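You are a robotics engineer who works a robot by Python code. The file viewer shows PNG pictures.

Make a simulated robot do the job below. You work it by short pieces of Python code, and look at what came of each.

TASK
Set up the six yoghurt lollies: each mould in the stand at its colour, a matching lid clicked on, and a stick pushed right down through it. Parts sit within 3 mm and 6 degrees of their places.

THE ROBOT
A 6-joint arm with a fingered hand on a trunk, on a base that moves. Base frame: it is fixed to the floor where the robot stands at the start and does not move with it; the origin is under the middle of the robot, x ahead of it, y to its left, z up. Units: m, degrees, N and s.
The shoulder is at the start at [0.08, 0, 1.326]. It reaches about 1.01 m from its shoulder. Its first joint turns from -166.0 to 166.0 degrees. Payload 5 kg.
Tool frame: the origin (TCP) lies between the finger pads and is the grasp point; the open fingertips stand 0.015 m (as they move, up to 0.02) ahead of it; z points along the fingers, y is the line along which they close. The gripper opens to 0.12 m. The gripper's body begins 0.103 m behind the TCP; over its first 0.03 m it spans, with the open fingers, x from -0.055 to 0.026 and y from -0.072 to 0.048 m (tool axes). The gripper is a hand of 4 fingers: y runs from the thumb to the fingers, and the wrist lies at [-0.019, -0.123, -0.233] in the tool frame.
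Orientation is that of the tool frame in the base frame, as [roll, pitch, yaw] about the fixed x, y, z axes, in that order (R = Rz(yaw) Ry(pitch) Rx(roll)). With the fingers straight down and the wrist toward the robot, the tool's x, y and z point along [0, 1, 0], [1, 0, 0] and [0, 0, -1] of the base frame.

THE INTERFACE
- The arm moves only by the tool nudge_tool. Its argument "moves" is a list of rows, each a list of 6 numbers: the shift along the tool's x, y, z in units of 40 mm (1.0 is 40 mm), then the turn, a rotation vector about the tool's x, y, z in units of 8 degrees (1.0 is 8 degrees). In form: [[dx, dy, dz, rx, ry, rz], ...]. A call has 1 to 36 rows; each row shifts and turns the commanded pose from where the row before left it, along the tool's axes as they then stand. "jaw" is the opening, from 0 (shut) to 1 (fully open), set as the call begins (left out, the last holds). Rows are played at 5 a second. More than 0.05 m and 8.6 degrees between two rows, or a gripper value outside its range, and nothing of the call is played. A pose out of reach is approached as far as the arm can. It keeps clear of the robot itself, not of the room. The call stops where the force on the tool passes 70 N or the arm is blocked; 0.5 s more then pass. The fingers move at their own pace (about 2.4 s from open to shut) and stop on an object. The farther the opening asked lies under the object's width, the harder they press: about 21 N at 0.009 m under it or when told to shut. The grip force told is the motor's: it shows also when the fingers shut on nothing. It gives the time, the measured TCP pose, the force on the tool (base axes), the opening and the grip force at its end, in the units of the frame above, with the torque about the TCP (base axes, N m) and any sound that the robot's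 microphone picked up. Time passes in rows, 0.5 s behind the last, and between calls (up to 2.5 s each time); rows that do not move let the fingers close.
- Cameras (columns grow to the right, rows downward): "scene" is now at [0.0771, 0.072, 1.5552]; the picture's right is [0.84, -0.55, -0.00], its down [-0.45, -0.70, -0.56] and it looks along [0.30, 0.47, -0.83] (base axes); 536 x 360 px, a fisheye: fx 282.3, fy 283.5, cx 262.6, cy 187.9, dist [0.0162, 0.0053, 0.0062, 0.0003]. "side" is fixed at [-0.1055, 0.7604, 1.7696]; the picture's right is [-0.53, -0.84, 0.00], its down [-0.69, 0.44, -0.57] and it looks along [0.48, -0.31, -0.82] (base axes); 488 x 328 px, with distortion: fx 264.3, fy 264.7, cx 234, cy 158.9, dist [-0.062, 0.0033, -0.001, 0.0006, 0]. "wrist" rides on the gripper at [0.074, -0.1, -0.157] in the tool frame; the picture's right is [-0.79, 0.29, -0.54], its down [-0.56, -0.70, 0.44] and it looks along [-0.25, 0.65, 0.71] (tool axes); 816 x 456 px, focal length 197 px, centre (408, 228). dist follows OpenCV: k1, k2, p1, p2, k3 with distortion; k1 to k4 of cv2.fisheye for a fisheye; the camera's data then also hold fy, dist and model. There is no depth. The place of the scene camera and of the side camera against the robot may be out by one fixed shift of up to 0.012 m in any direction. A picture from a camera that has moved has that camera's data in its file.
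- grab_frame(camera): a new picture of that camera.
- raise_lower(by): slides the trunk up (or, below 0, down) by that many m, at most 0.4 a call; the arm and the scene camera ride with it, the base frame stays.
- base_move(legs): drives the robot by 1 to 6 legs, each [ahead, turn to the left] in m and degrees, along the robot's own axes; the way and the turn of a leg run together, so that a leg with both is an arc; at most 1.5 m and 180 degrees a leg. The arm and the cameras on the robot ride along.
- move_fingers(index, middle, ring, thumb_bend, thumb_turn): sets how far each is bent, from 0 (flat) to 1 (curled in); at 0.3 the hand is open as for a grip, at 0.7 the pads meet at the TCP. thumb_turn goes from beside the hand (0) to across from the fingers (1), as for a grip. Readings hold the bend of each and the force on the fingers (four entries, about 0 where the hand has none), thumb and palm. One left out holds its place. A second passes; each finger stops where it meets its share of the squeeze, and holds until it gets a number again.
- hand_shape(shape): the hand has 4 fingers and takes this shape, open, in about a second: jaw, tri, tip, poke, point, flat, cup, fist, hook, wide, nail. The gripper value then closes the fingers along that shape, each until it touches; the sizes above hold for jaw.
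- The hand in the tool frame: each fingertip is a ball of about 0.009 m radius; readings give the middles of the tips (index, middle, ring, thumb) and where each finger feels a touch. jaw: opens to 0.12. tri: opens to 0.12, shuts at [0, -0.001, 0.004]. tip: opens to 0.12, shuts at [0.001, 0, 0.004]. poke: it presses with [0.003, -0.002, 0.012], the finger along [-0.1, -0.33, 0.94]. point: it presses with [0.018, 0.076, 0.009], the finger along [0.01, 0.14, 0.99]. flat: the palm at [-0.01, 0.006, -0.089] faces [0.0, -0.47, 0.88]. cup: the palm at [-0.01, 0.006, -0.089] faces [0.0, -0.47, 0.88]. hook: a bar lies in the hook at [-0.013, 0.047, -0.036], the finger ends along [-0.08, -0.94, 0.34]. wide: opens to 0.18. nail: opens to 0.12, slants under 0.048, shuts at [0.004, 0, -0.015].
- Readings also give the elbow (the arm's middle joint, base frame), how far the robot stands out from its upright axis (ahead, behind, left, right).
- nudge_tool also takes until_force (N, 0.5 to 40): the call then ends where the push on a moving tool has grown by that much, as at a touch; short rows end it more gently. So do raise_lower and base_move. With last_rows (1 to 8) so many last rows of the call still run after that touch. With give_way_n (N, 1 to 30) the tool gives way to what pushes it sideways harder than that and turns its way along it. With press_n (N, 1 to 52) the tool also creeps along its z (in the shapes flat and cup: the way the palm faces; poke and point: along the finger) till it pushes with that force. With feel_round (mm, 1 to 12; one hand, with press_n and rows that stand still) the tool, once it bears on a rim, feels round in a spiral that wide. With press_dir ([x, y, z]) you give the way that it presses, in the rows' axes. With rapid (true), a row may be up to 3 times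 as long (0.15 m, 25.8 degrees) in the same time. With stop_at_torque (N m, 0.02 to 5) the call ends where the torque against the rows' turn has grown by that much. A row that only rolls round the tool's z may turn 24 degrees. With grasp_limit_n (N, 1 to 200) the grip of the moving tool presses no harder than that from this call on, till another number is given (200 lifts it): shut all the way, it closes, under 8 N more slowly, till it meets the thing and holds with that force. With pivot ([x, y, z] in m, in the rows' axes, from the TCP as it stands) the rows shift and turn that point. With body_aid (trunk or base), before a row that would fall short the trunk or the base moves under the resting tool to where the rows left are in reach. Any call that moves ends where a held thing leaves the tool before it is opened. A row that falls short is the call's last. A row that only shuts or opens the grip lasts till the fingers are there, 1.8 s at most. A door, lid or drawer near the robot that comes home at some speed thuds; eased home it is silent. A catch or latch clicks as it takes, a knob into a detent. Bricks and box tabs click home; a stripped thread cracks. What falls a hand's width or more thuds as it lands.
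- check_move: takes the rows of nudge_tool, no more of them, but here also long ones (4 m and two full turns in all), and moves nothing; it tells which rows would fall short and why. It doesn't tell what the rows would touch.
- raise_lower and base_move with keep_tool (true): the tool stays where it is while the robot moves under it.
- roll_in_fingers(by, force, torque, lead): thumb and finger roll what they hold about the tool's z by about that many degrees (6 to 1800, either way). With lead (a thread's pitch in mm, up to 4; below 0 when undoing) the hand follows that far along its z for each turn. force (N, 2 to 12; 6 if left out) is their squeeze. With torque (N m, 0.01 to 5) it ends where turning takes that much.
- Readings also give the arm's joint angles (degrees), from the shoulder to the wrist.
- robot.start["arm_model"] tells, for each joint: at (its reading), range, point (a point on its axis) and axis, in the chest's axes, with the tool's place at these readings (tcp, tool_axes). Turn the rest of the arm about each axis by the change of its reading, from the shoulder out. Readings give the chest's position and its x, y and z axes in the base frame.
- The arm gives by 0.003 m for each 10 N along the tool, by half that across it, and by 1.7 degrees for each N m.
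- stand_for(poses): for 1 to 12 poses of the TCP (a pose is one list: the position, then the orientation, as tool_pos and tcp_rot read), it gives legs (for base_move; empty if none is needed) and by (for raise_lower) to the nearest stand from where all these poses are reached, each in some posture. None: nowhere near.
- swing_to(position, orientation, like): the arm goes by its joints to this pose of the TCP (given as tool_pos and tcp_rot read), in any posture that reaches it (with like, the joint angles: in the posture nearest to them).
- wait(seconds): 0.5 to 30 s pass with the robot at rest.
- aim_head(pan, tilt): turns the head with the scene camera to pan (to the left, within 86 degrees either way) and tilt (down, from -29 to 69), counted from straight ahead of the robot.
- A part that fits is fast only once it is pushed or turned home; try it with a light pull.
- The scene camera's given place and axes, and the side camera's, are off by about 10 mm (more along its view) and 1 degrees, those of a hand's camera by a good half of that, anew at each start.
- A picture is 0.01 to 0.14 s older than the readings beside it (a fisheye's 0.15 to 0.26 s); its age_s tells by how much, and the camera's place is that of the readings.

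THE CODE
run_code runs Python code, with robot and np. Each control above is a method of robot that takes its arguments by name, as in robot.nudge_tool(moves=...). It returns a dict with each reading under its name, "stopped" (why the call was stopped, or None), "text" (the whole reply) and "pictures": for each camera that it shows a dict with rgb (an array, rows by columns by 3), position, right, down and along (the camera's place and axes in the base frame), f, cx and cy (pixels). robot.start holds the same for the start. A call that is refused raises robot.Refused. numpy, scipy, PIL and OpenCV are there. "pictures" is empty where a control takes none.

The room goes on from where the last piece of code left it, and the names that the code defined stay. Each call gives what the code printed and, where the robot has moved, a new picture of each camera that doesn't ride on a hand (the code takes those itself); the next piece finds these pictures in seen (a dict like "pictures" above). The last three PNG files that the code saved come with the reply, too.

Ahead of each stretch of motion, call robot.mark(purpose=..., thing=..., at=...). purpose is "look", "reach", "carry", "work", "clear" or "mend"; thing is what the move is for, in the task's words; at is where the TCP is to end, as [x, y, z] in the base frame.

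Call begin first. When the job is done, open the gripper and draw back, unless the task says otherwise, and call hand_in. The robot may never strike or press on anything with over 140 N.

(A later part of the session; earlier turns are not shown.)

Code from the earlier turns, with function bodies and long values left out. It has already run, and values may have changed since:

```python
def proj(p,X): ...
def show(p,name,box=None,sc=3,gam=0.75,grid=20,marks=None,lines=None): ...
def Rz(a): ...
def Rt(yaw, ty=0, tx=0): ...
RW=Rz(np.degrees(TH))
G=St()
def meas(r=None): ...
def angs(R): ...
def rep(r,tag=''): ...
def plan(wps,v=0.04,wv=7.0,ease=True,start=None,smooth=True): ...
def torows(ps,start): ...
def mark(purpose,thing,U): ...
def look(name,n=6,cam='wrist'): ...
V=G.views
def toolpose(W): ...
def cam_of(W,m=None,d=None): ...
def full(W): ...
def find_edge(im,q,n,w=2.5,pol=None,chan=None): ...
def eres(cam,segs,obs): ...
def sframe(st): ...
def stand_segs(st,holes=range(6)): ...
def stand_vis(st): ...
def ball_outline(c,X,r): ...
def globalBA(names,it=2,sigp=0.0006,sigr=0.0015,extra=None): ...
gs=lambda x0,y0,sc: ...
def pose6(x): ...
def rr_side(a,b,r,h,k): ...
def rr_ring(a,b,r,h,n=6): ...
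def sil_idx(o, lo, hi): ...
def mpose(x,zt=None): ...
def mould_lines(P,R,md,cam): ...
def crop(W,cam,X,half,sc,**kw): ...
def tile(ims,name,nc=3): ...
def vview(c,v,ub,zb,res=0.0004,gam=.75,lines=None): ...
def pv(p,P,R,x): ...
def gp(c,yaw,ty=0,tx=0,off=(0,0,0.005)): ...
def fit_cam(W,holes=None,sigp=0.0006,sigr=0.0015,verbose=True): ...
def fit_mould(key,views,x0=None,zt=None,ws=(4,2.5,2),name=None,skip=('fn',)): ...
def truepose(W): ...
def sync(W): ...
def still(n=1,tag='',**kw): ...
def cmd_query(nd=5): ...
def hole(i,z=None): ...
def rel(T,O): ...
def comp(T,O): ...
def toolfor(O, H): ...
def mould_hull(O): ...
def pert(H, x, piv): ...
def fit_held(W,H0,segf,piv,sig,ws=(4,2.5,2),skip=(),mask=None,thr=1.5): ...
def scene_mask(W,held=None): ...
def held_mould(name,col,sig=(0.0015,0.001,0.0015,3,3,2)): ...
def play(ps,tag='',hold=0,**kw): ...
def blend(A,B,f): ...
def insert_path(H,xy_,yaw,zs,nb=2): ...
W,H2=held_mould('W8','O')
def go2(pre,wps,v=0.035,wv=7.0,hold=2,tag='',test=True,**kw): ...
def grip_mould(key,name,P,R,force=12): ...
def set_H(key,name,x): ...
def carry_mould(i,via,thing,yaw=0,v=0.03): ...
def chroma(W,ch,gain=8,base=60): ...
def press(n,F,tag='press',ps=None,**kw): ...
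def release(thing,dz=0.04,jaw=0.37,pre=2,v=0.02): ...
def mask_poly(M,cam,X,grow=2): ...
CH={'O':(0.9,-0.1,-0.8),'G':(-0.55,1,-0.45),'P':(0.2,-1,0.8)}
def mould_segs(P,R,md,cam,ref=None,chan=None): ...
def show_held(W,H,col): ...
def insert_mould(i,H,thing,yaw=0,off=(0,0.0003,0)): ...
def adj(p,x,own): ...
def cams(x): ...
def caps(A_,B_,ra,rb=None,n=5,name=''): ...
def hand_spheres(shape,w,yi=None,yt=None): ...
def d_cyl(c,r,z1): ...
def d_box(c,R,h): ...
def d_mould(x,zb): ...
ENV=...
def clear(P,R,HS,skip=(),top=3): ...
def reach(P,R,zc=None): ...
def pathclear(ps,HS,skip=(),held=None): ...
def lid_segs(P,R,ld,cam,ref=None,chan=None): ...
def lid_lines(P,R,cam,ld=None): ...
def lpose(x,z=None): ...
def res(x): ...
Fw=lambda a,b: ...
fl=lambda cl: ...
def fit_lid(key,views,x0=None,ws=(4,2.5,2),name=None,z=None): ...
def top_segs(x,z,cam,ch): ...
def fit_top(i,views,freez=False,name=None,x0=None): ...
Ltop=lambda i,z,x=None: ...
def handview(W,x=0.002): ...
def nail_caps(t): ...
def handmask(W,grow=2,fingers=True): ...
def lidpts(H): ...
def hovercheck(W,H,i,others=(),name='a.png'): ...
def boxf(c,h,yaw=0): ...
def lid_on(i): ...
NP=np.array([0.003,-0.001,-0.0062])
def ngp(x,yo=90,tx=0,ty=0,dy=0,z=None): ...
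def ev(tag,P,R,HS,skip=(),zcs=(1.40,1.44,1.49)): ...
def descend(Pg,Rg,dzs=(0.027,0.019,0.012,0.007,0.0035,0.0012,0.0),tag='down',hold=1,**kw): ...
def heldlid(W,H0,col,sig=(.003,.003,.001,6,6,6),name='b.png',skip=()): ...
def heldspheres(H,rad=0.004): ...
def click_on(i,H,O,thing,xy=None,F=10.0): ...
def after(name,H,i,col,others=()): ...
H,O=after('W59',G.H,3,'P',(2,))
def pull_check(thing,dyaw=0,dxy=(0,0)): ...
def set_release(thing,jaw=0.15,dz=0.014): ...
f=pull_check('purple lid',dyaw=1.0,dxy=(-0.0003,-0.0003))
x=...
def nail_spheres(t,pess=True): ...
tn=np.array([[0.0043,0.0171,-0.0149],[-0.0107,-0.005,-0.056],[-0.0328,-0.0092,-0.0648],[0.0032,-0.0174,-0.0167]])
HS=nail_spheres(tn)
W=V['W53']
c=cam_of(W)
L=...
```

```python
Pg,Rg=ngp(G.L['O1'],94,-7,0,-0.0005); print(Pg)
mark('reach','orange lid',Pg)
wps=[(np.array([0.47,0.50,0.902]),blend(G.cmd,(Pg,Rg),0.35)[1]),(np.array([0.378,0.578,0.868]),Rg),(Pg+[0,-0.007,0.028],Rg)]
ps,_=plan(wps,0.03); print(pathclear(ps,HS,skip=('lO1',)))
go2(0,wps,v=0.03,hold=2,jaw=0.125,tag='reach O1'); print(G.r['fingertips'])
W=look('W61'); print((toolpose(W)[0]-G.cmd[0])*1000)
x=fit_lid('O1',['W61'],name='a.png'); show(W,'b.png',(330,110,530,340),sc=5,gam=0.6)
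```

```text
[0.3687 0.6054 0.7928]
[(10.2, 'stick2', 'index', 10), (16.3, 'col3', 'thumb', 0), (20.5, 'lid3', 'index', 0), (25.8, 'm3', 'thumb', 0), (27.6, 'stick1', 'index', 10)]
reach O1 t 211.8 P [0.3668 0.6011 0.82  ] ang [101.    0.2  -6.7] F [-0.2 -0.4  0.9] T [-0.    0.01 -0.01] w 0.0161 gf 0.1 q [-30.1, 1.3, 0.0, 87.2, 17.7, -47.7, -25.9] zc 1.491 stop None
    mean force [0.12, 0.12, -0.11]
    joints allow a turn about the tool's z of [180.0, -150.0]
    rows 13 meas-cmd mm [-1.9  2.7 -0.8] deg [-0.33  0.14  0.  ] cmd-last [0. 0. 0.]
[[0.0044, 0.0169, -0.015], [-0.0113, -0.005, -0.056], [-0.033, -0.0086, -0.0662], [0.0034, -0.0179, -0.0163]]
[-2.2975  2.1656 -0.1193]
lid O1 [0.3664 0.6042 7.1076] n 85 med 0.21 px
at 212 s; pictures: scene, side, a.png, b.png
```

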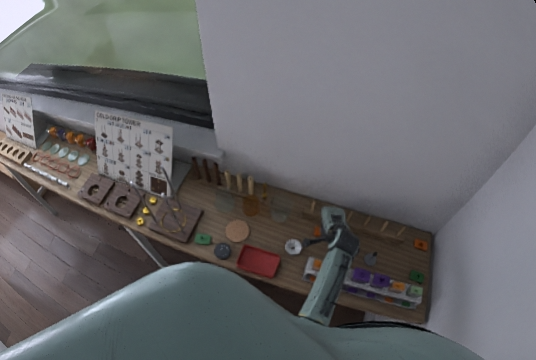

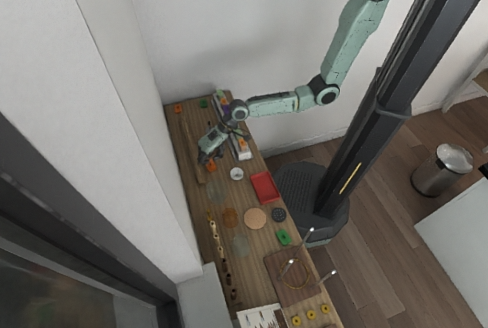

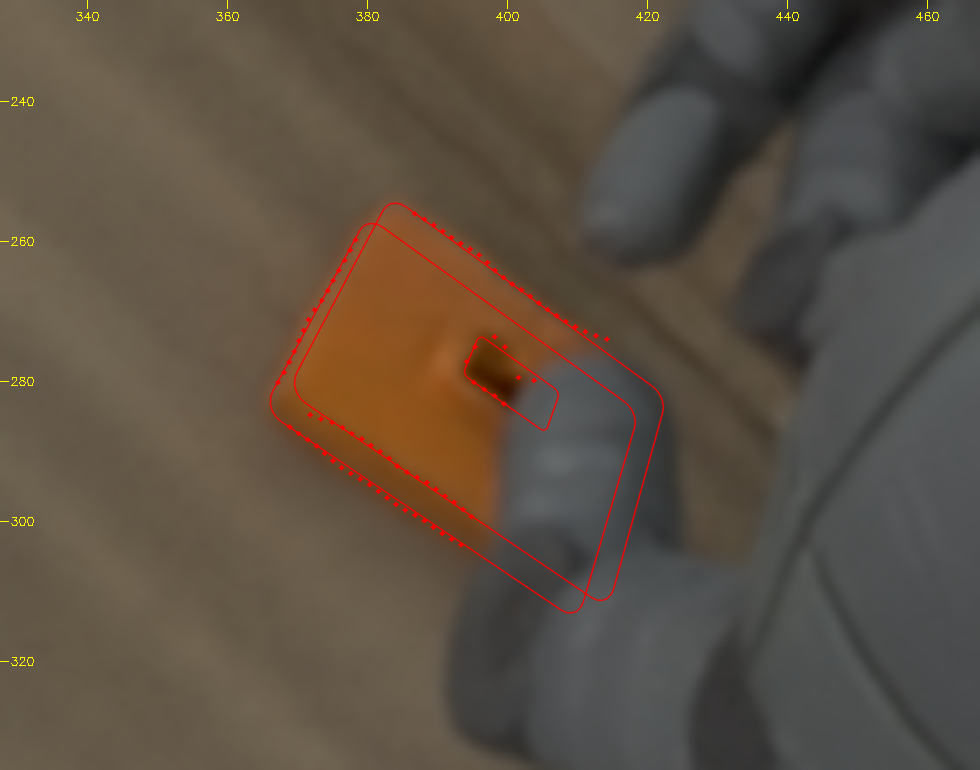

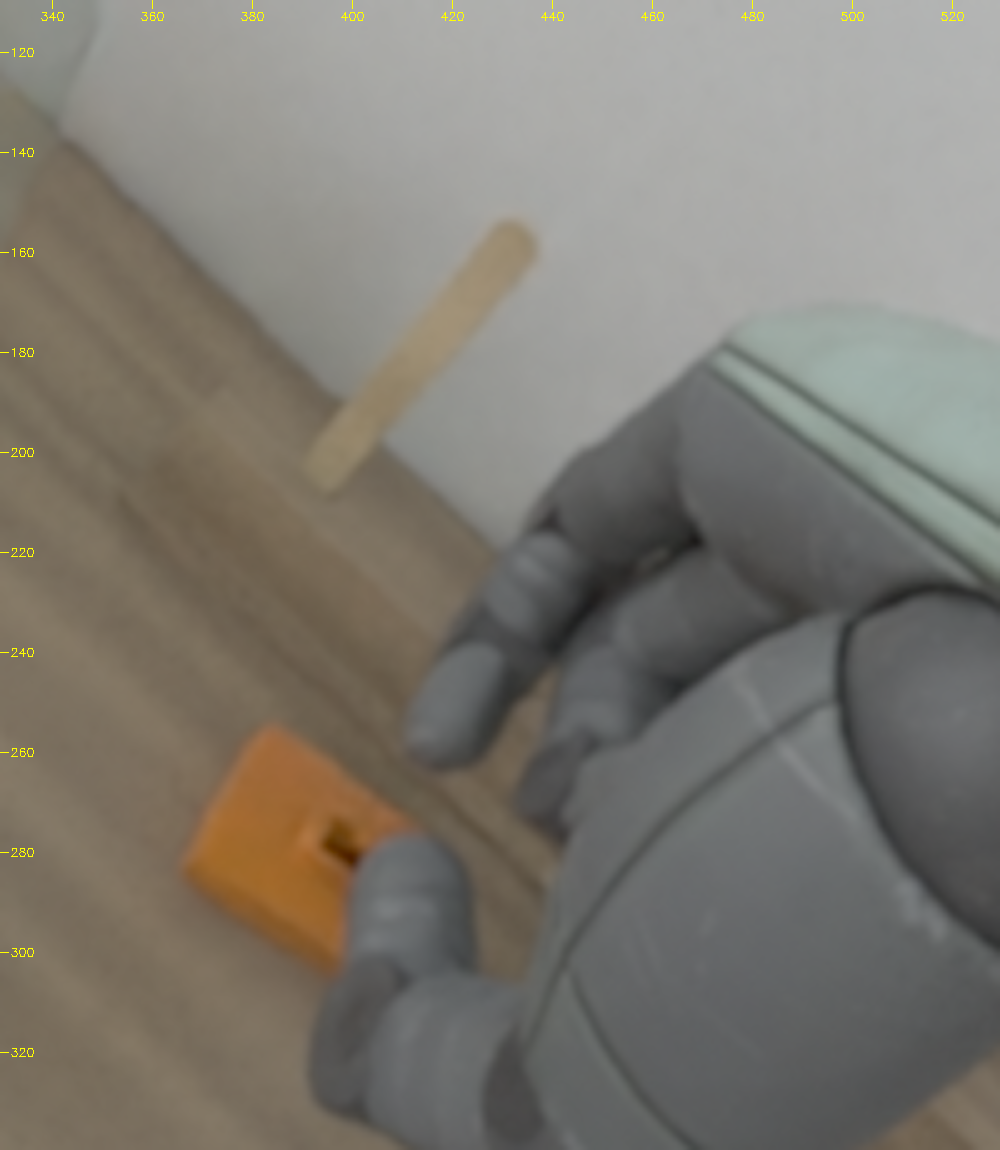

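```python
G.L['O1']=np.array([0.3662,0.6039,7.1])
Pg,Rg=ngp(G.L['O1'],94,-7,0,-0.0005); Pg=Pg+[-0.0002,-0.0005,0.0002]
r=descend(Pg,Rg,dzs=(0.023,0.018,0.013,0.009,0.0055,0.003,0.0012,0.0),hold=1,until_force=5)
W=look('W62'); x=fit_lid('O1',['W62'],name='a.png'); print(rel(toolpose(W),lpose(x))[0]); show(W,'b.png',(350,220,470,330),sc=7,gam=0.55)
```

```text
down t 213.8 P [0.3684 0.6064 0.7944] ang [100.9   0.1  -6.9] F [-0.5 -0.6  2.8] T [-0.02 -0.03  0.01] w 0.0162 gf 0.1 q [-29.9, 2.8, 0.0, 80.8, 19.5, -43.1, -28.4] zc 1.4905 stop None
    touch [[-0.0008, 0.0451, -0.0259], None, None, [0.0031, -0.0188, -0.0074]]
    joints allow a turn about the tool's z of [150.0, -110.0]
    rows 9 meas-cmd mm [-0.3  1.2  1.4] deg [-0.12  0.08 -0.2 ] cmd-last [0. 0. 0.]
    [[0.0048, 0.0164, -0.015], [-0.0113, -0.005, -0.056], [-0.033, -0.0086, -0.0662], [0.0032, -0.0172, -0.0171]] [1.2, 0.0, 0.0, 0.0, 2.3, 0.1]
lid O1 [0.3663 0.6051 7.6341] n 89 med 0.33 px
[ 0.0024 -0.0008 -0.0042]
at 214 s; pictures: scene, side, a.png, b.png
```

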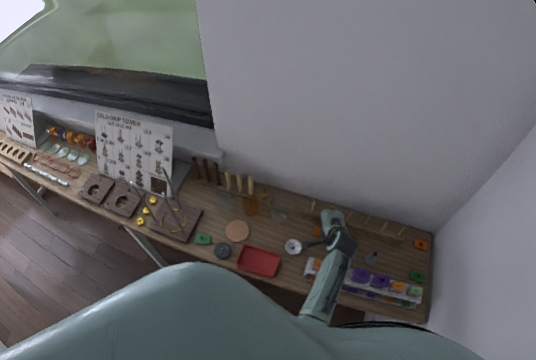

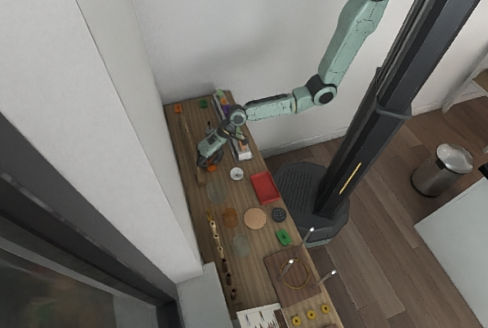

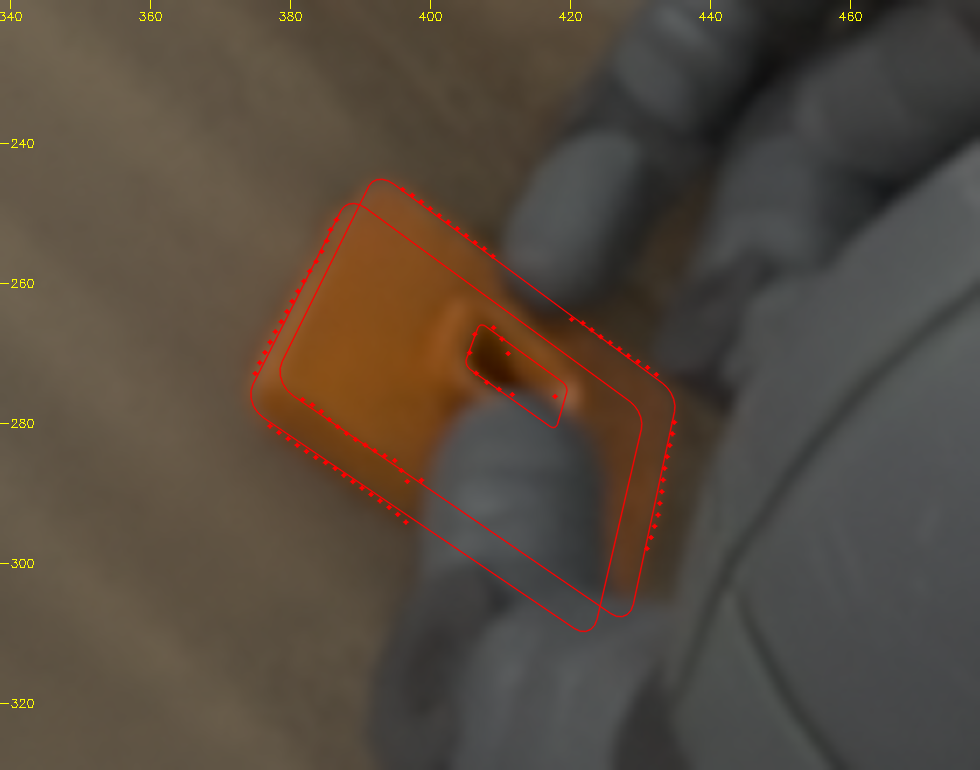

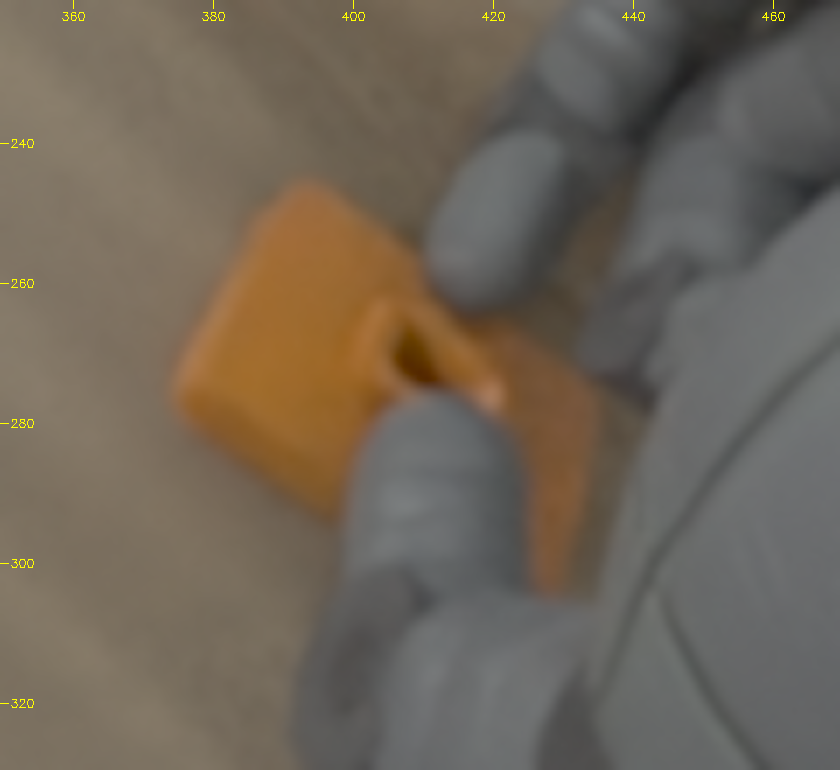

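```python
P,R=G.cmd; yaw=angs(R)[0]; N0=P+R@NP; print(N0)
ps=[]
for dv,dz,tx in ((-0.001,-0.0005,-5.5),(-0.0025,-0.0008,-4.2),(-0.004,-0.001,-2.8),(-0.0055,-0.0012,-1.8),(-0.0065,-0.0012,-1.2)):
    Rk=Rt(yaw,0,tx); ps.append((N0+[0.0002*len(ps),dv,dz]-Rk@NP,Rk))
r=play(ps,'shut',hold=2,jaw=0.0,grasp_limit_n=3.5); print(r['fingertips'],r['finger forces'])
W=look('W63'); x=fit_lid('O1',['W63'],x0=[0.367,0.598,8],name='a.png'); print(rel(toolpose(W),lpose(x))[0]); show(W,'b.png',(350,220,470,330),sc=7,gam=0.55)
```

```text
[0.3661 0.6029 0.799 ]
shut t 215.3 P [0.371  0.5981 0.7936] ang [100.9   0.2  -1.2] F [-0.2 -1.1  2.4] T [-0.    0.02 -0.04] w 0.0088 gf 3.9 q [-30.5, 4.4, 0.0, 81.2, 15.0, -49.9, -24.3] zc 1.4905 stop None
    mean force [-0.16, -0.29, 1.73]
    touch [[0.0043, 0.0061, -0.0094], None, None, [0.0001, -0.0079, -0.009]]
    joints allow a turn about the tool's z of [140.0, -90.0]
    rows 7 meas-cmd mm [1.4 0.  2. ] deg [-0.04  0.2  -0.2 ] cmd-last [0. 0. 0.]
[[0.0047, 0.0135, -0.0148], [-0.0114, -0.0033, -0.0644], [-0.0327, -0.0072, -0.0732], [0.002, -0.0145, -0.0169]] [3.0, 0.0, 0.0, 0.0, 3.2, 0.0]
lid O1 [ 0.3679  0.5962 11.0306] n 87 med 0.17 px
[ 0.003  -0.0013 -0.0055]
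at 215 s; pictures: scene, side, a.png, b.png
```

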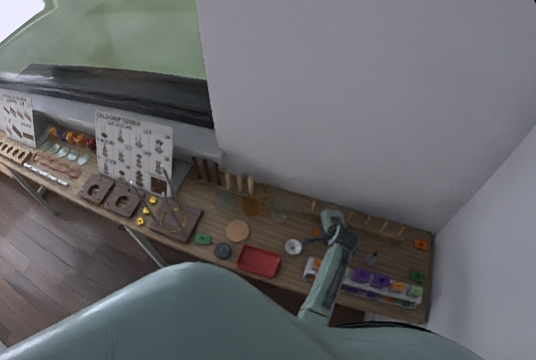

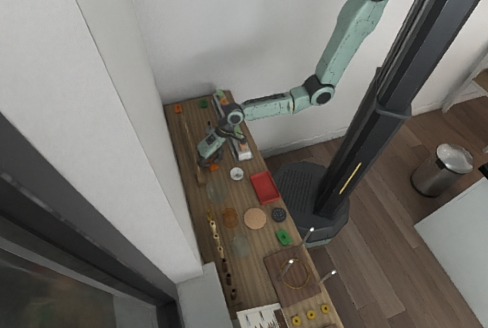

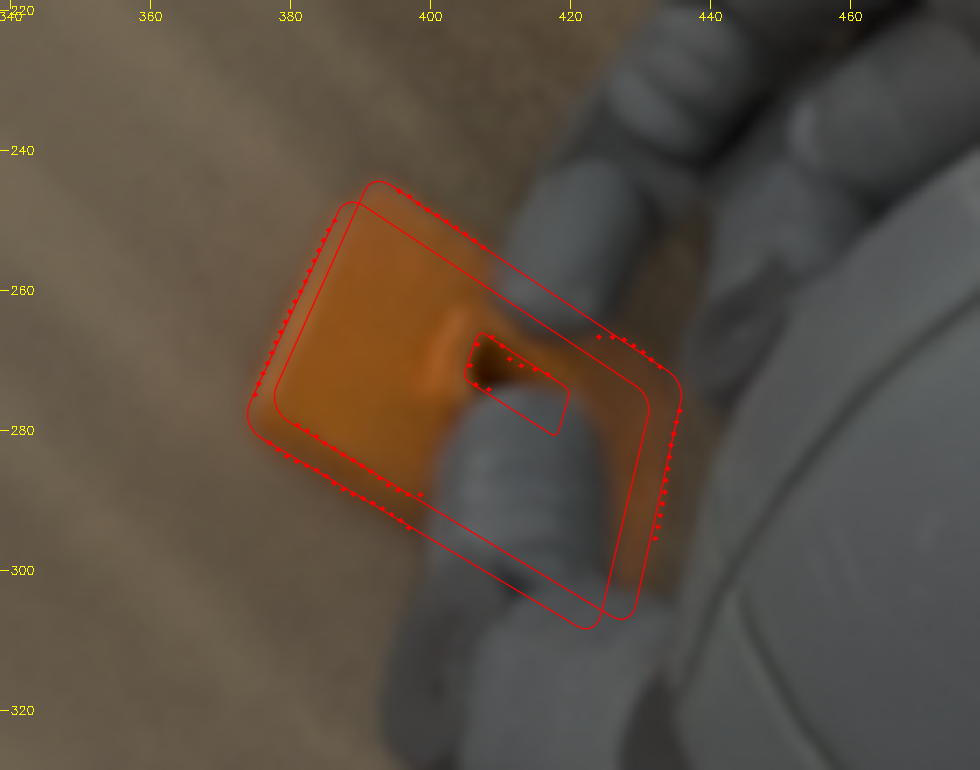

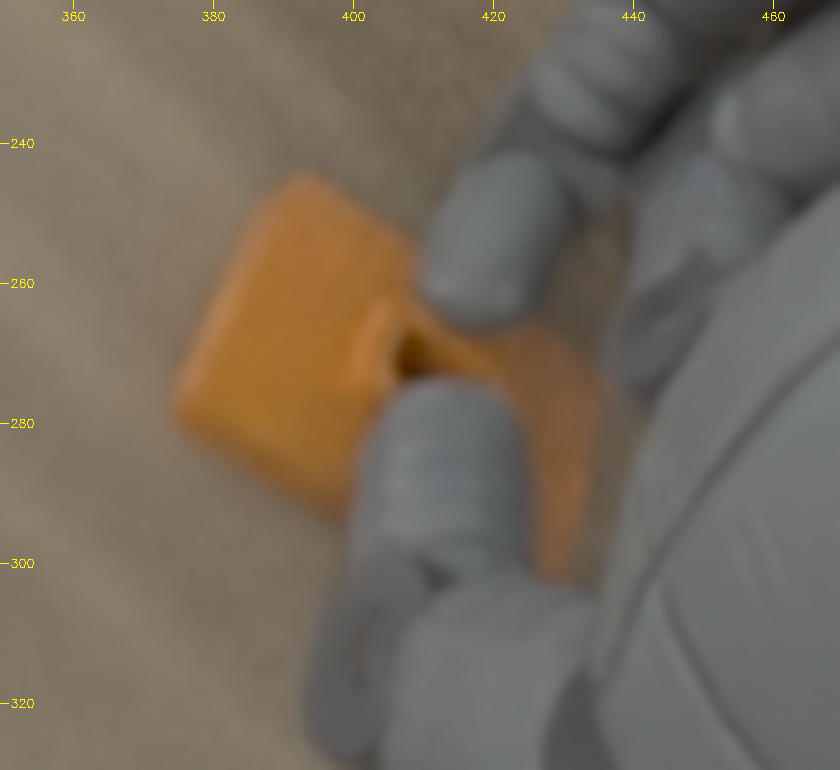

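```python
H=heldlid(V['W63'],G.H0 if hasattr(G,'H0') else (np.array([0.0033,-0.0013,-0.0059]),np.diag([-1.,1,-1])),'O',sig=(.002,.002,.0007,2,2,3),name=None); G.H=H
P,R=G.cmd; m=G.M[1]
T=toolfor((np.array([m[0],m[1],0.8935]),Rz(-0.5)),H); print(T[0],angs(T[1]))
mark('carry','orange lid',T[0]-[0,0,0.011])
wps=[(P+[0,-0.003,0.012],R),(np.array([0.372,0.575,0.86]),blend(G.cmd,T,0.2)[1]),(np.array([0.379,0.52,0.899]),blend(G.cmd,T,0.6)[1]),(T[0]+[0,0.010,0.012],T[1]),T]
ps,_=plan(wps,0.02); HS2=nail_spheres(G.r['fingertips']); print(pathclear(ps,HS2,skip=('lO1',))); print(pathclear(ps,heldspheres(H),skip=('lO1',)))
go2(2,wps,v=0.02,hold=2,tag='carry',grasp_limit_n=7); print(G.r['fingertips'])
W=look('W64'); H2=heldlid(W,H,'O',sig=(.001,.001,.0007,2,2,2))
O=hovercheck(W,H2,1,())
```

```text
held d mm [-0.  -0.4 -0.4] deg [ 1.3 -0.4  0. ] sd [0.2 0.4 0.6] [0.7 0.8 0.5] n 80 med 0.14
H [ 0.0033 -0.0017 -0.0063] world [0.3677 0.5957 0.7996] [-0.2 -0.2 10.9]
[0.3863 0.4518 0.8872] [89.5134  0.3882 -1.3208]
[(7.3, 'rack', 'index', 0), (9.8, 'stick2', 'index', 0), (16.7, 'm1', 'index', 12), (25.1, 'stick3', 'palm', 0), (27.9, 'stick1', 'index', 0)]
[(8.6, 'm1', 'lid', 12), (19.4, 'm2', 'lid', 12), (22.8, 'woodlid', 'lid', 0), (30.8, 'rack', 'lid', 0), (42.4, 'stick2', 'lid', 0)]
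CHECK would fall short: row 14, 15 (row 14: the arm would meet the robot's body; short by 0.008 m and 0.0 degrees; the last pose is in reach with the trunk moved by -0.1 m; with body_aid the robot looks for a place from which the rows are in reach)
0 [0.37  0.598 0.792] [-31.   4.  81.  15. -50. -25.] 0.0000 elbow [0.37 0.14 1.09]
2 [0.37  0.597 0.798] [-31.   4.  83.  15. -51. -24.] 0.0001 elbow [0.37 0.14 1.09]
4 [0.37  0.587 0.831] [-31.   2.  91.  13. -56. -21.] 0.0000 elbow [0.37 0.13 1.09]
6 [0.372 0.572 0.865] [-30.  -0.  99.  11. -62. -18.] 0.0000 elbow [0.37 0.11 1.08]
8 [0.376 0.542 0.892] [-30.  -5. 108.   9. -66. -15.] 0.0000 elbow [0.36 0.08 1.08]
10 [0.381 0.505 0.899] [-29. -10. 114.   8. -67. -12.] 0.0000 elbow [0.36 0.04 1.08]
12 [0.386 0.466 0.899] [-28. -16. 119.   7. -66. -10.] 0.0000 elbow [0.35 0.   1.09]
14 [0.386 0.452 0.887] [-28. -18. 119.   7. -63. -11.] 0.0001 elbow [ 0.35 -0.01  1.09]
Traceback (most recent call last):
  File "code102", line 7, in <module>
    go2(2,wps,v=0.02,hold=2,tag='carry',grasp_limit_n=7); print(G.r['fingertips'])
    ~~~^^^^^^^^^^^^^^^^^^^^^^^^^^^^^^^^^^^^^^^^^^^^^^^^^
  File "code31", line 7, in go2
    if 'every row' not in t: print('CHECK',t); iktest(ps,every=2); raise Exception('not in reach')
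                                                                   ^^^^^^^^^^^^^^^^^^^^^^^^^^^^^^^
Exception: not in reach
at 215 s; pictures: scene, side
```

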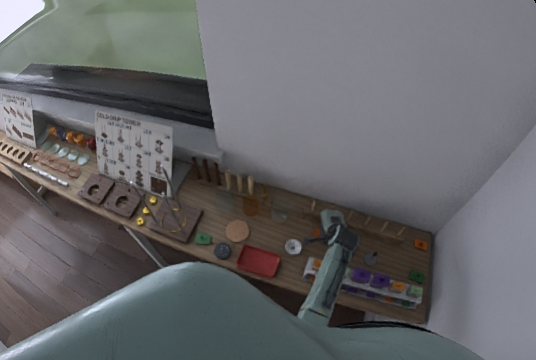

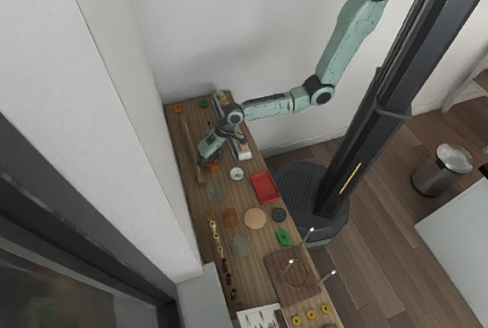

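```python
def chk(P,R,dz=0):
    # emulate a trunk lowered by dz: same arm pose as with the target raised by dz
    t=robot.check_move(moves=torows([(np.array(P)+[0,0,dz],R)],G.cmd))['text'].split('\n')[0]; return 'ok' if 'every row' in t else t[:150]
tests={'lid1 hover':T,'lid1 press':(T[0]-[0,0,0.02],T[1]),'lid2':ngp(np.r_[hole(2)[:2],-0.6],90,z=0.875),'G1':ngp(G.L['G1'],90),'O2':ngp(G.L['O2'],90,0,-4),'O2 ty0':ngp(G.L['O2'],90,0,0),
 'st1 hi':(hole(1,0.995),Rt(89.4)),'st1 lo':(hole(1,0.90),Rt(89.4)),'st6 hi':(hole(6,0.995),Rt(89.4)),'st3 hi':(hole(3,0.995),Rt(89.4)),'rack6':(np.array([0.649,0.66,0.887]),Rt(89.4)),'rack1':(np.array([0.308,0.664,0.887]),Rt(89.4))}
for dz in (0.05,0.065,0.08):
    print('trunk',round(1.491-dz,3))
    for k,(p,Rr) in tests.items(): print('   ',k,reach(p,Rr,1.491-dz)[0].astype(int).tolist(),chk(p,Rr,dz))
```

```text
trunk 1.441
    lid1 hover [-28, -17, 126, 7, -72, -10] would fall short: row 1 (row 1: the arm would meet the robot's body; short by 0.006 m and 0.0 degrees; the last pose is in reach with the trunk moved 
    lid1 press [-28, -17, 123, 7, -68, -10] would fall short: row 1 (row 1: the arm would meet the robot's body; short by 0.011 m and 1.0 degrees; the last pose is in reach with the trunk moved 
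    lid2 [-14, -14, 121, 14, -73, -23] ok
    G1 [-94, 7, 86, -28, -69, 51] ok
    O2 [3, 44, 27, 29, -42, -56] ok
    O2 ty0 [4, 51, 12, 37, -39, -64] would fall short: row 1 (row 1: the arm is stretched; short by 0.005 m and 0.0 degrees; the last pose is in reach with the trunk moved by -0.15 m; wit
    st1 hi [-29, -9, 140, 5, -95, -6] ok
    st1 lo [-29, -16, 128, 5, -76, -8] ok
    st6 hi [19, 17, 108, 31, -101, -44] ok
    st3 hi [-3, -2, 133, 20, -99, -26] ok
    rack6 [-5, 26, 75, 20, -70, -35] ok
    rack1 [-42, 13, 94, -3, -71, 5] ok
trunk 1.426
    lid1 hover [-28, -16, 128, 7, -75, -9] ok
    lid1 press [-28, -17, 125, 7, -71, -10] would fall short: row 1 (row 1: the arm would meet the robot's body; short by 0.007 m and 0.0 degrees; the last pose is in reach with the trunk moved 
    lid2 [-14, -13, 123, 14, -76, -22] ok
    G1 [-94, 7, 89, -28, -71, 50] ok
    O2 [3, 41, 35, 27, -47, -53] ok
    O2 ty0 [4, 45, 26, 32, -46, -56] ok
    st1 hi [-29, -7, 142, 5, -98, -6] ok
    st1 lo [-29, -15, 130, 5, -79, -8] ok
    st6 hi [19, 18, 110, 31, -103, -42] ok
    st3 hi [-3, 0, 134, 20, -102, -25] ok
    rack6 [-5, 26, 77, 20, -72, -34] ok
    rack1 [-42, 14, 96, -3, -73, 5] ok
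trunk 1.411
    lid1 hover [-28, -15, 130, 7, -77, -9] ok
    lid1 press [-28, -16, 128, 7, -74, -9] ok
    lid2 [-14, -13, 126, 14, -79, -22] ok
    G1 [-94, 7, 91, -27, -73, 49] ok
    O2 [3, 40, 40, 25, -50, -50] ok
    O2 ty0 [4, 43, 34, 29, -51, -53] ok
    st1 hi [-29, -6, 143, 5, -101, -6] ok
    st1 lo [-29, -14, 132, 5, -81, -8] ok
    st6 hi [19, 19, 111, 31, -105, -41] ok
    st3 hi [-3, 1, 136, 21, -104, -23] ok
    rack6 [-5, 27, 79, 20, -74, -33] ok
    rack1 [-42, 14, 98, -3, -75, 5] ok
at 215 s; pictures: scene, side
```

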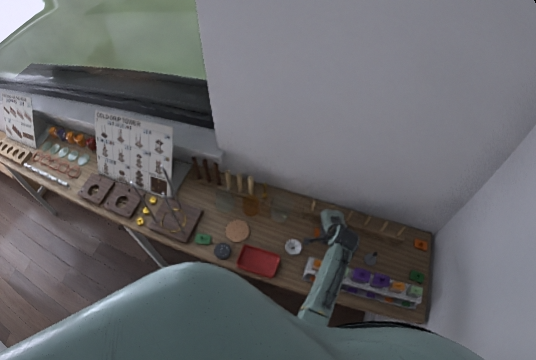

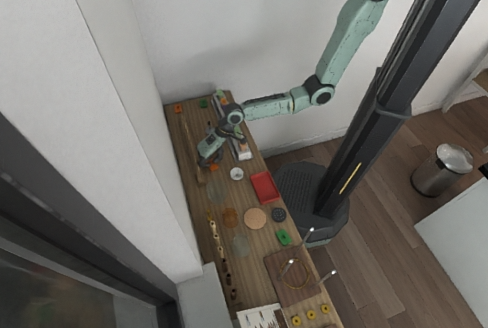

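```python
for k in ('lid1 press','st1 hi','st6 hi'): print(k,chk(*tests[k],0.084), chk(tests[k][0]+[0,-0.004,0],tests[k][1],0.084))
wps=[(P+[0,-0.003,0.012],R),(np.array([0.372,0.575,0.86]),blend(G.cmd,T,0.2)[1]),(np.array([0.379,0.525,0.897]),blend(G.cmd,T,0.6)[1]),(T[0]+[0,0.022,0.014],T[1])]
go2(2,wps,v=0.02,hold=0,tag='carry',grasp_limit_n=7); print(G.r['fingertips'])
r=rep(robot.raise_lower(by=-0.084,keep_tool=True),'trunk'); q=cmd_query(); print((q[0]-G.cmd[0])*1000); G.cmd=q[:2]
go2(0,[(T[0]+[0,0.005,0.007],T[1]),T],v=0.009,hold=2,tag='hover')
W=look('W64'); H2=heldlid(W,H,'O',sig=(.001,.001,.0007,2,2,2))
O=hovercheck(W,H2,1,())
```

```text
lid1 press ok would fall short: row 1 (row 1: the arm would meet the robot's body; short by 0.008 m and 0.0 degrees; the last pose is in reach with the trunk moved 
st1 hi ok ok
st6 hi ok ok
carry t 218.5 P [0.3886 0.4764 0.9031] ang [89.7  0.1 -1.5] F [ 0.3 -0.2 -0.4] T [-0.01  0.01  0.01] w 0.0072 gf 7.0 q [-28.6, -14.1, 0.0, 118.3, 6.3, -66.1, -9.6] zc 1.4905 stop None
    touch [[0.0023, 0.0057, -0.0081], None, None, [-0.0008, -0.0076, -0.0075]]
    joints allow a turn about the tool's z of [100.0, -100.0]
    rows 14 meas-cmd mm [2.3 2.6 1.9] deg [ 0.18 -0.29  0.19] cmd-last [0. 0. 0.]
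[[0.0052, 0.0133, -0.0141], [-0.0109, -0.0014, -0.0687], [-0.0329, -0.0056, -0.0765], [0.0032, -0.0156, -0.0157]]
trunk t 220.3 P [0.3885 0.476  0.9027] ang [89.7  0.1 -1.4] F [ 0.   0.  -0.2] T [-0.03 -0.02  0.02] w 0.0066 gf 6.7 q [-28.6, -10.9, 0.0, 129.8, 5.8, -80.9, -7.9] zc 1.4092 stop None
    touch [[-0.0006, 0.0075, -0.0063], None, None, [-0.0008, -0.007, -0.007]]
[0.8338 2.0464 0.5188]
hover t 221.9 P [0.3881 0.452  0.8875] ang [89.7  0.2 -1.4] F [-0.5  0.4  0.2] T [ 0.03  0.02 -0.02] w 0.0066 gf 6.9 q [-27.8, -15.2, 0.0, 130.8, 6.4, -77.8, -9.0] zc 1.4093 stop None
    mean force [0.45, 0.62, 1.24]
    touch [[0.0016, 0.0067, -0.0079], None, None, [-0.0006, -0.0067, -0.0066]]
    joints allow a turn about the tool's z of [80.0, -70.0]
    rows 8 meas-cmd mm [1.8 0.2 0.3] deg [ 0.08 -0.19  0.19] cmd-last [0. 0. 0.]
held d mm [-0.3 -0.   2.6] deg [-2.8 -6.6 -0.3] sd [0.3 0.5 0.9] [1.4 1.3 0.7] n 71 med 0.31
H [ 0.0029 -0.0017 -0.0037] world [0.3846 0.4513 0.8908] [ 2.8 -6.8 -0.2]
cam fit n 126 rms 0.27 d [-0.5 -0.5  0.1 -0.3 -0.8 -0.6]
lid world [0.3841 0.4508 0.8909] rot [ 2.7 -6.9 -0.2]  true-cmd mm [0.7 0.8 0.1]
at 222 s; pictures: scene, side, b.png, a.png
```

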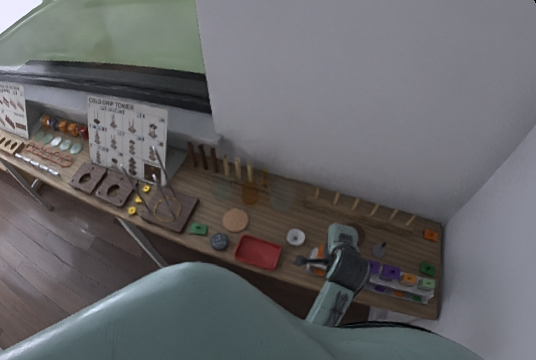

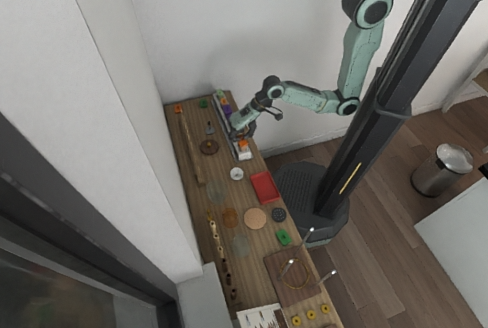

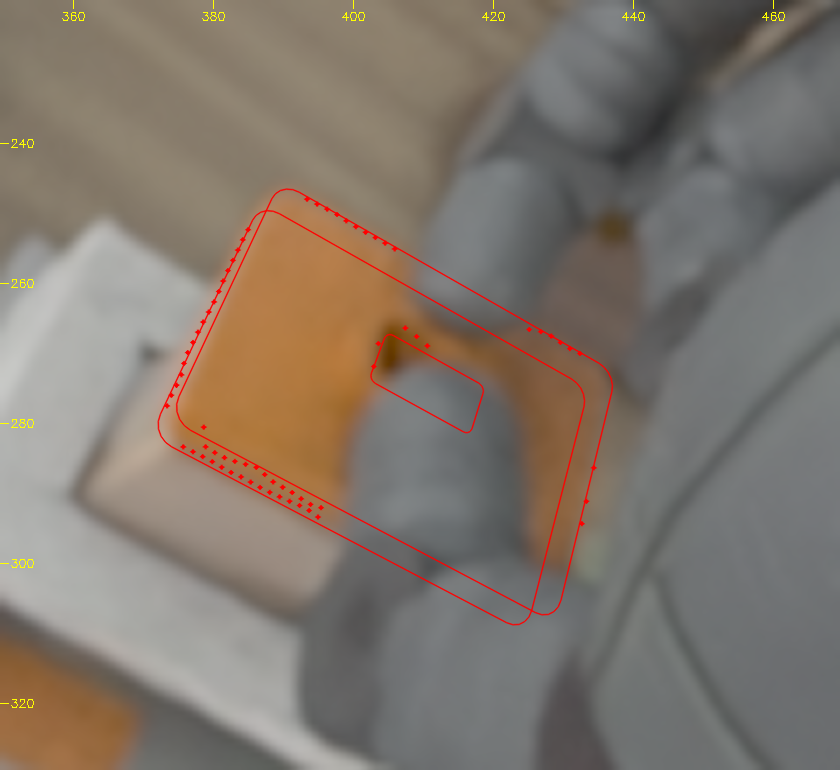

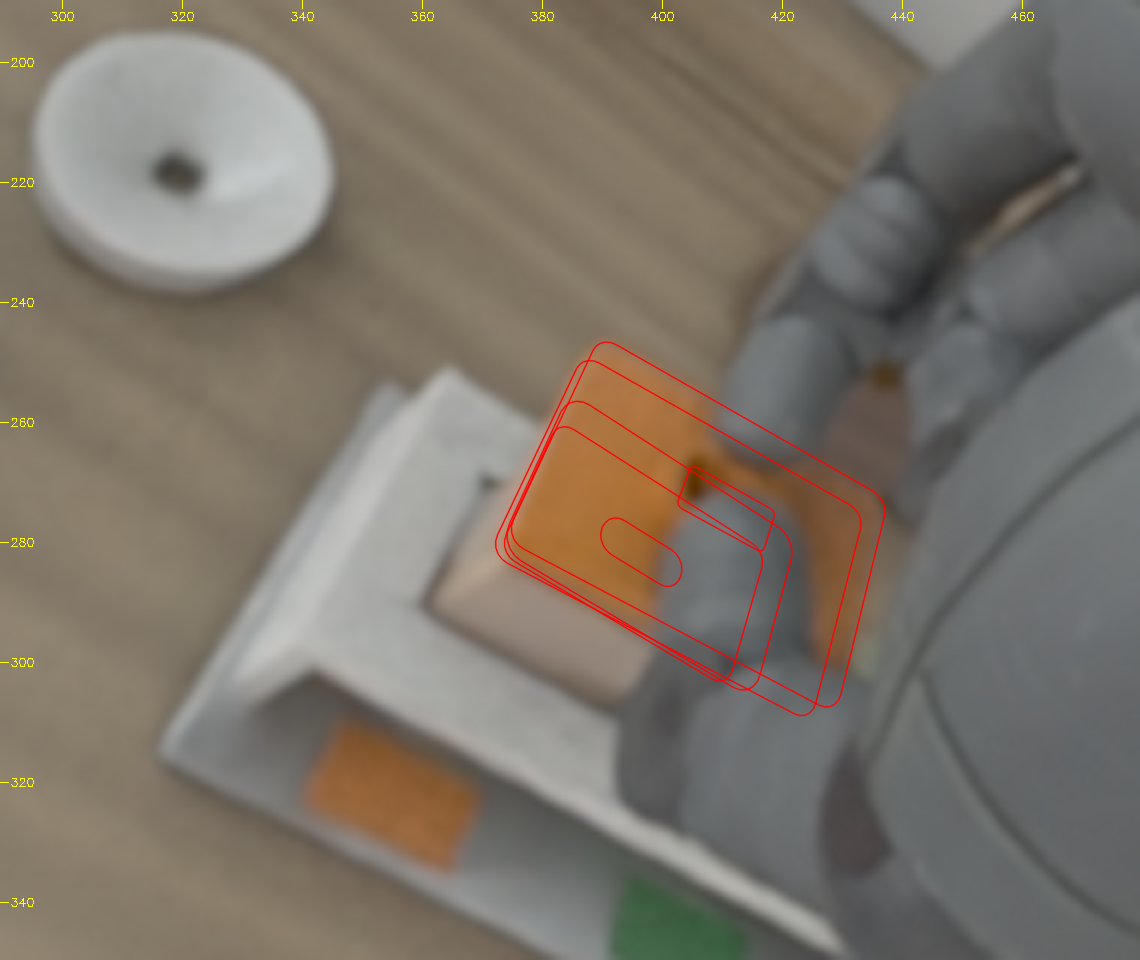

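```python
W=look('W65',n=12)
tile([show(V[n],None,(360,232,446,318),sc=10,gam=0.7) for n in ('W63','W65')],'b.png',2)
def chim(W,col,box,sc=10):
    print(type(CH[col]))
print(CH)
H3=heldlid(W,H2,'O',sig=(.002,.002,.002,6,6,4),name='a.png')
```

```text
{'O': (0.9, -0.1, -0.8), 'G': (-0.55, 1, -0.45), 'P': (0.2, -1, 0.8)}
held d mm [-0.3  0.8  1.2] deg [-0.4 -1.   0.2] sd [0.3 0.5 0.9] [1.5 1.2 0.7] n 72 med 0.36
H [ 0.0026 -0.0009 -0.0025] world [0.3849 0.4522 0.8897] [ 3.1 -7.8 -0.4]
at 222 s; pictures: b.png, a.png
```

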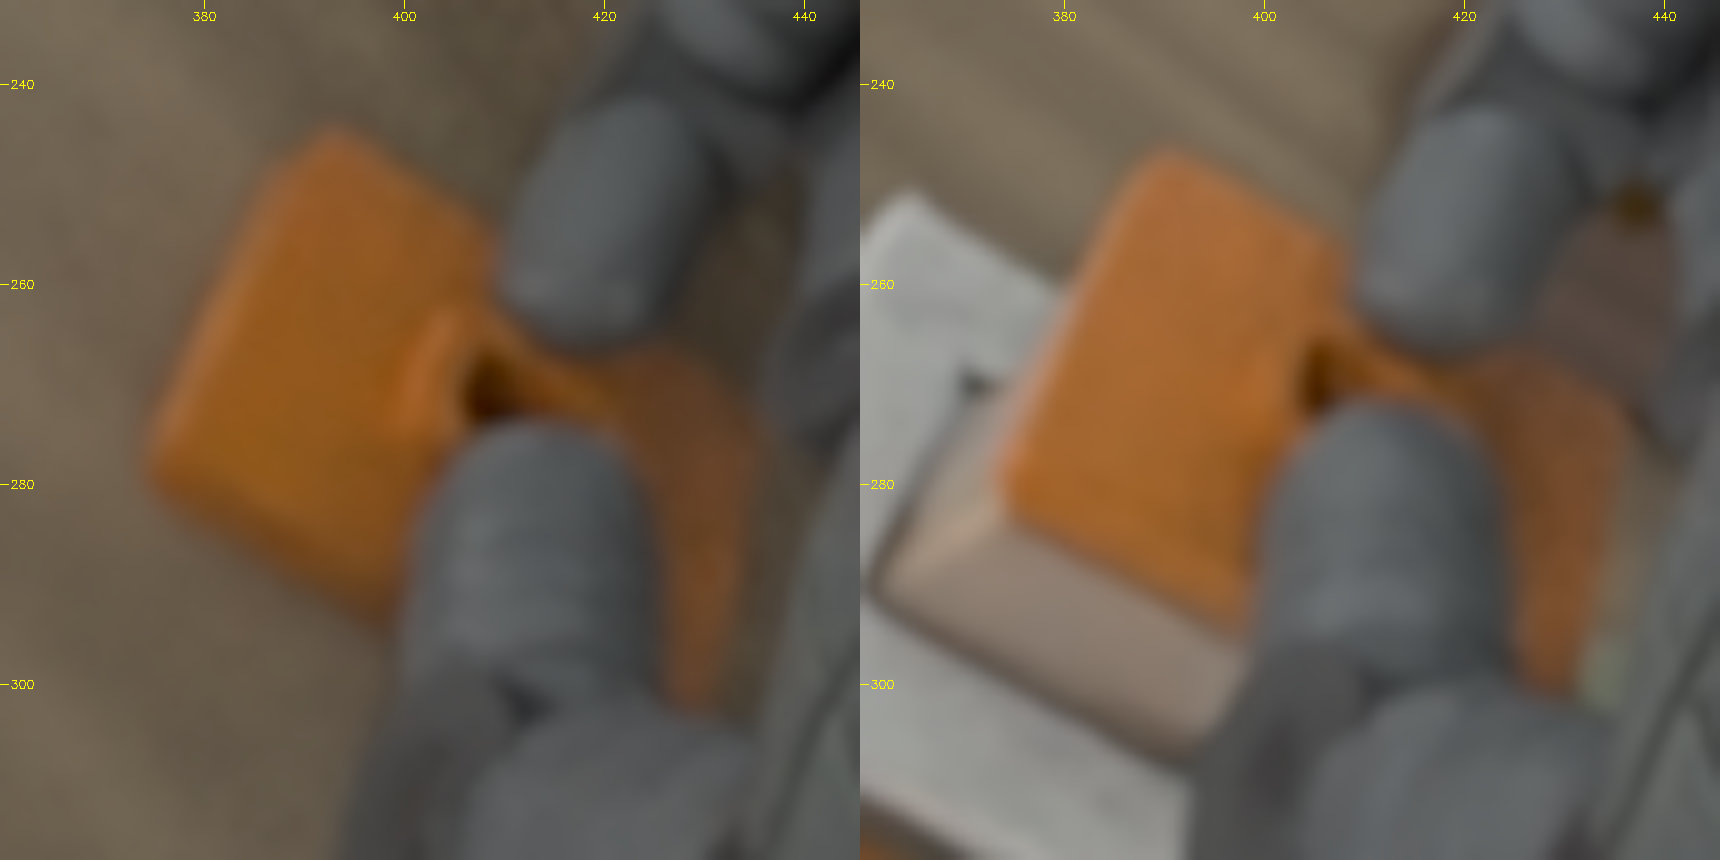

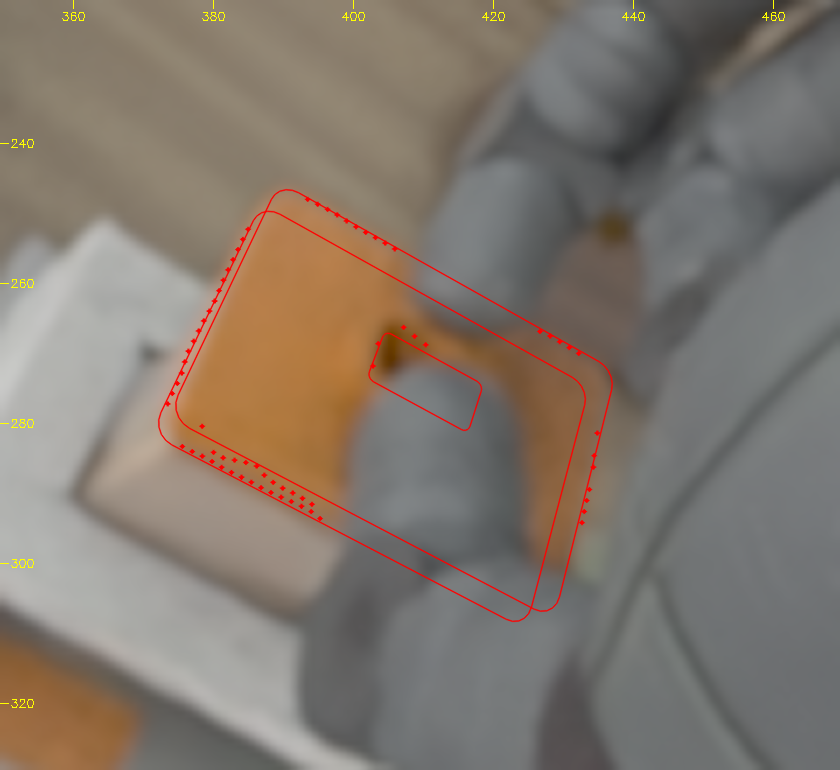

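```python
H=blend(G.H,H2,0.85); G.H=H; print(H)
ps=insert_path(H,(0.3831,0.4496),-0.4,[0.8912,0.8903,0.8888],nb=2); print(ps[-1][0],angs(ps[-1][1]),chk(ps[-1][0]-[0,0,0.014],ps[-1][1]))
r=play(ps,'level',hold=3); print(r['fingertips'],r['finger forces'])
W=look('W66',n=12); H2=heldlid(W,H,'O',sig=(.001,.001,.001,3,3,3),skip=('tn',))
O=hovercheck(W,H2,1,())
```

```text
(array([ 0.003 , -0.0017, -0.0041]), array([[-0.9945,  0.0041,  0.1047],
       [ 0.0022,  0.9998, -0.0182],
       [-0.1047, -0.0179, -0.9943]]))
[0.3857 0.4512 0.8844] [89.3662  6.0084  1.0478] ok
level t 223.2 P [0.3865 0.4534 0.8854] ang [89.5  5.6  1. ] F [-0.3  0.3  1.1] T [0.02 0.01 0.  ] w 0.0063 gf 6.9 q [-23.7, -13.1, 0.0, 129.0, 12.7, -81.7, -9.9] zc 1.4093 stop None
    mean force [-0.04, -0.34, -0.14]
    touch [[-0.0009, 0.0076, -0.0059], None, None, [-0.0024, -0.0068, -0.0068]]
    joints allow a turn about the tool's z of [80.0, -70.0]
    rows 6 meas-cmd mm [0.9 2.2 1. ] deg [ 0.04 -0.41  0.13] cmd-last [0. 0. 0.]
[[0.005, 0.0132, -0.0129], [-0.0109, -0.0014, -0.0687], [-0.0333, -0.0055, -0.0776], [0.0022, -0.0139, -0.0174]] [6.8, 0.1, 0.0, 0.0, 6.6, 0.0]
held d mm [-0.7  0.5  0.2] deg [ 7.3 -4.4 -5.8] sd [0.3 0.5 0.9] [1.1 1.5 0.9] n 54 med 0.16
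H [ 0.0023 -0.0012 -0.0038] world [0.384  0.452  0.8888] [-6.8 -4.6  6.3]
cam fit n 102 rms 0.30 d [-0.4  0.  -0.2  0.1 -0.5  0.6]
lid world [0.3837 0.452  0.8886] rot [-6.8 -4.6  6.3]  true-cmd mm [-0.1  1.9  0.2]
at 223 s; pictures: scene, side, b.png, a.png
```

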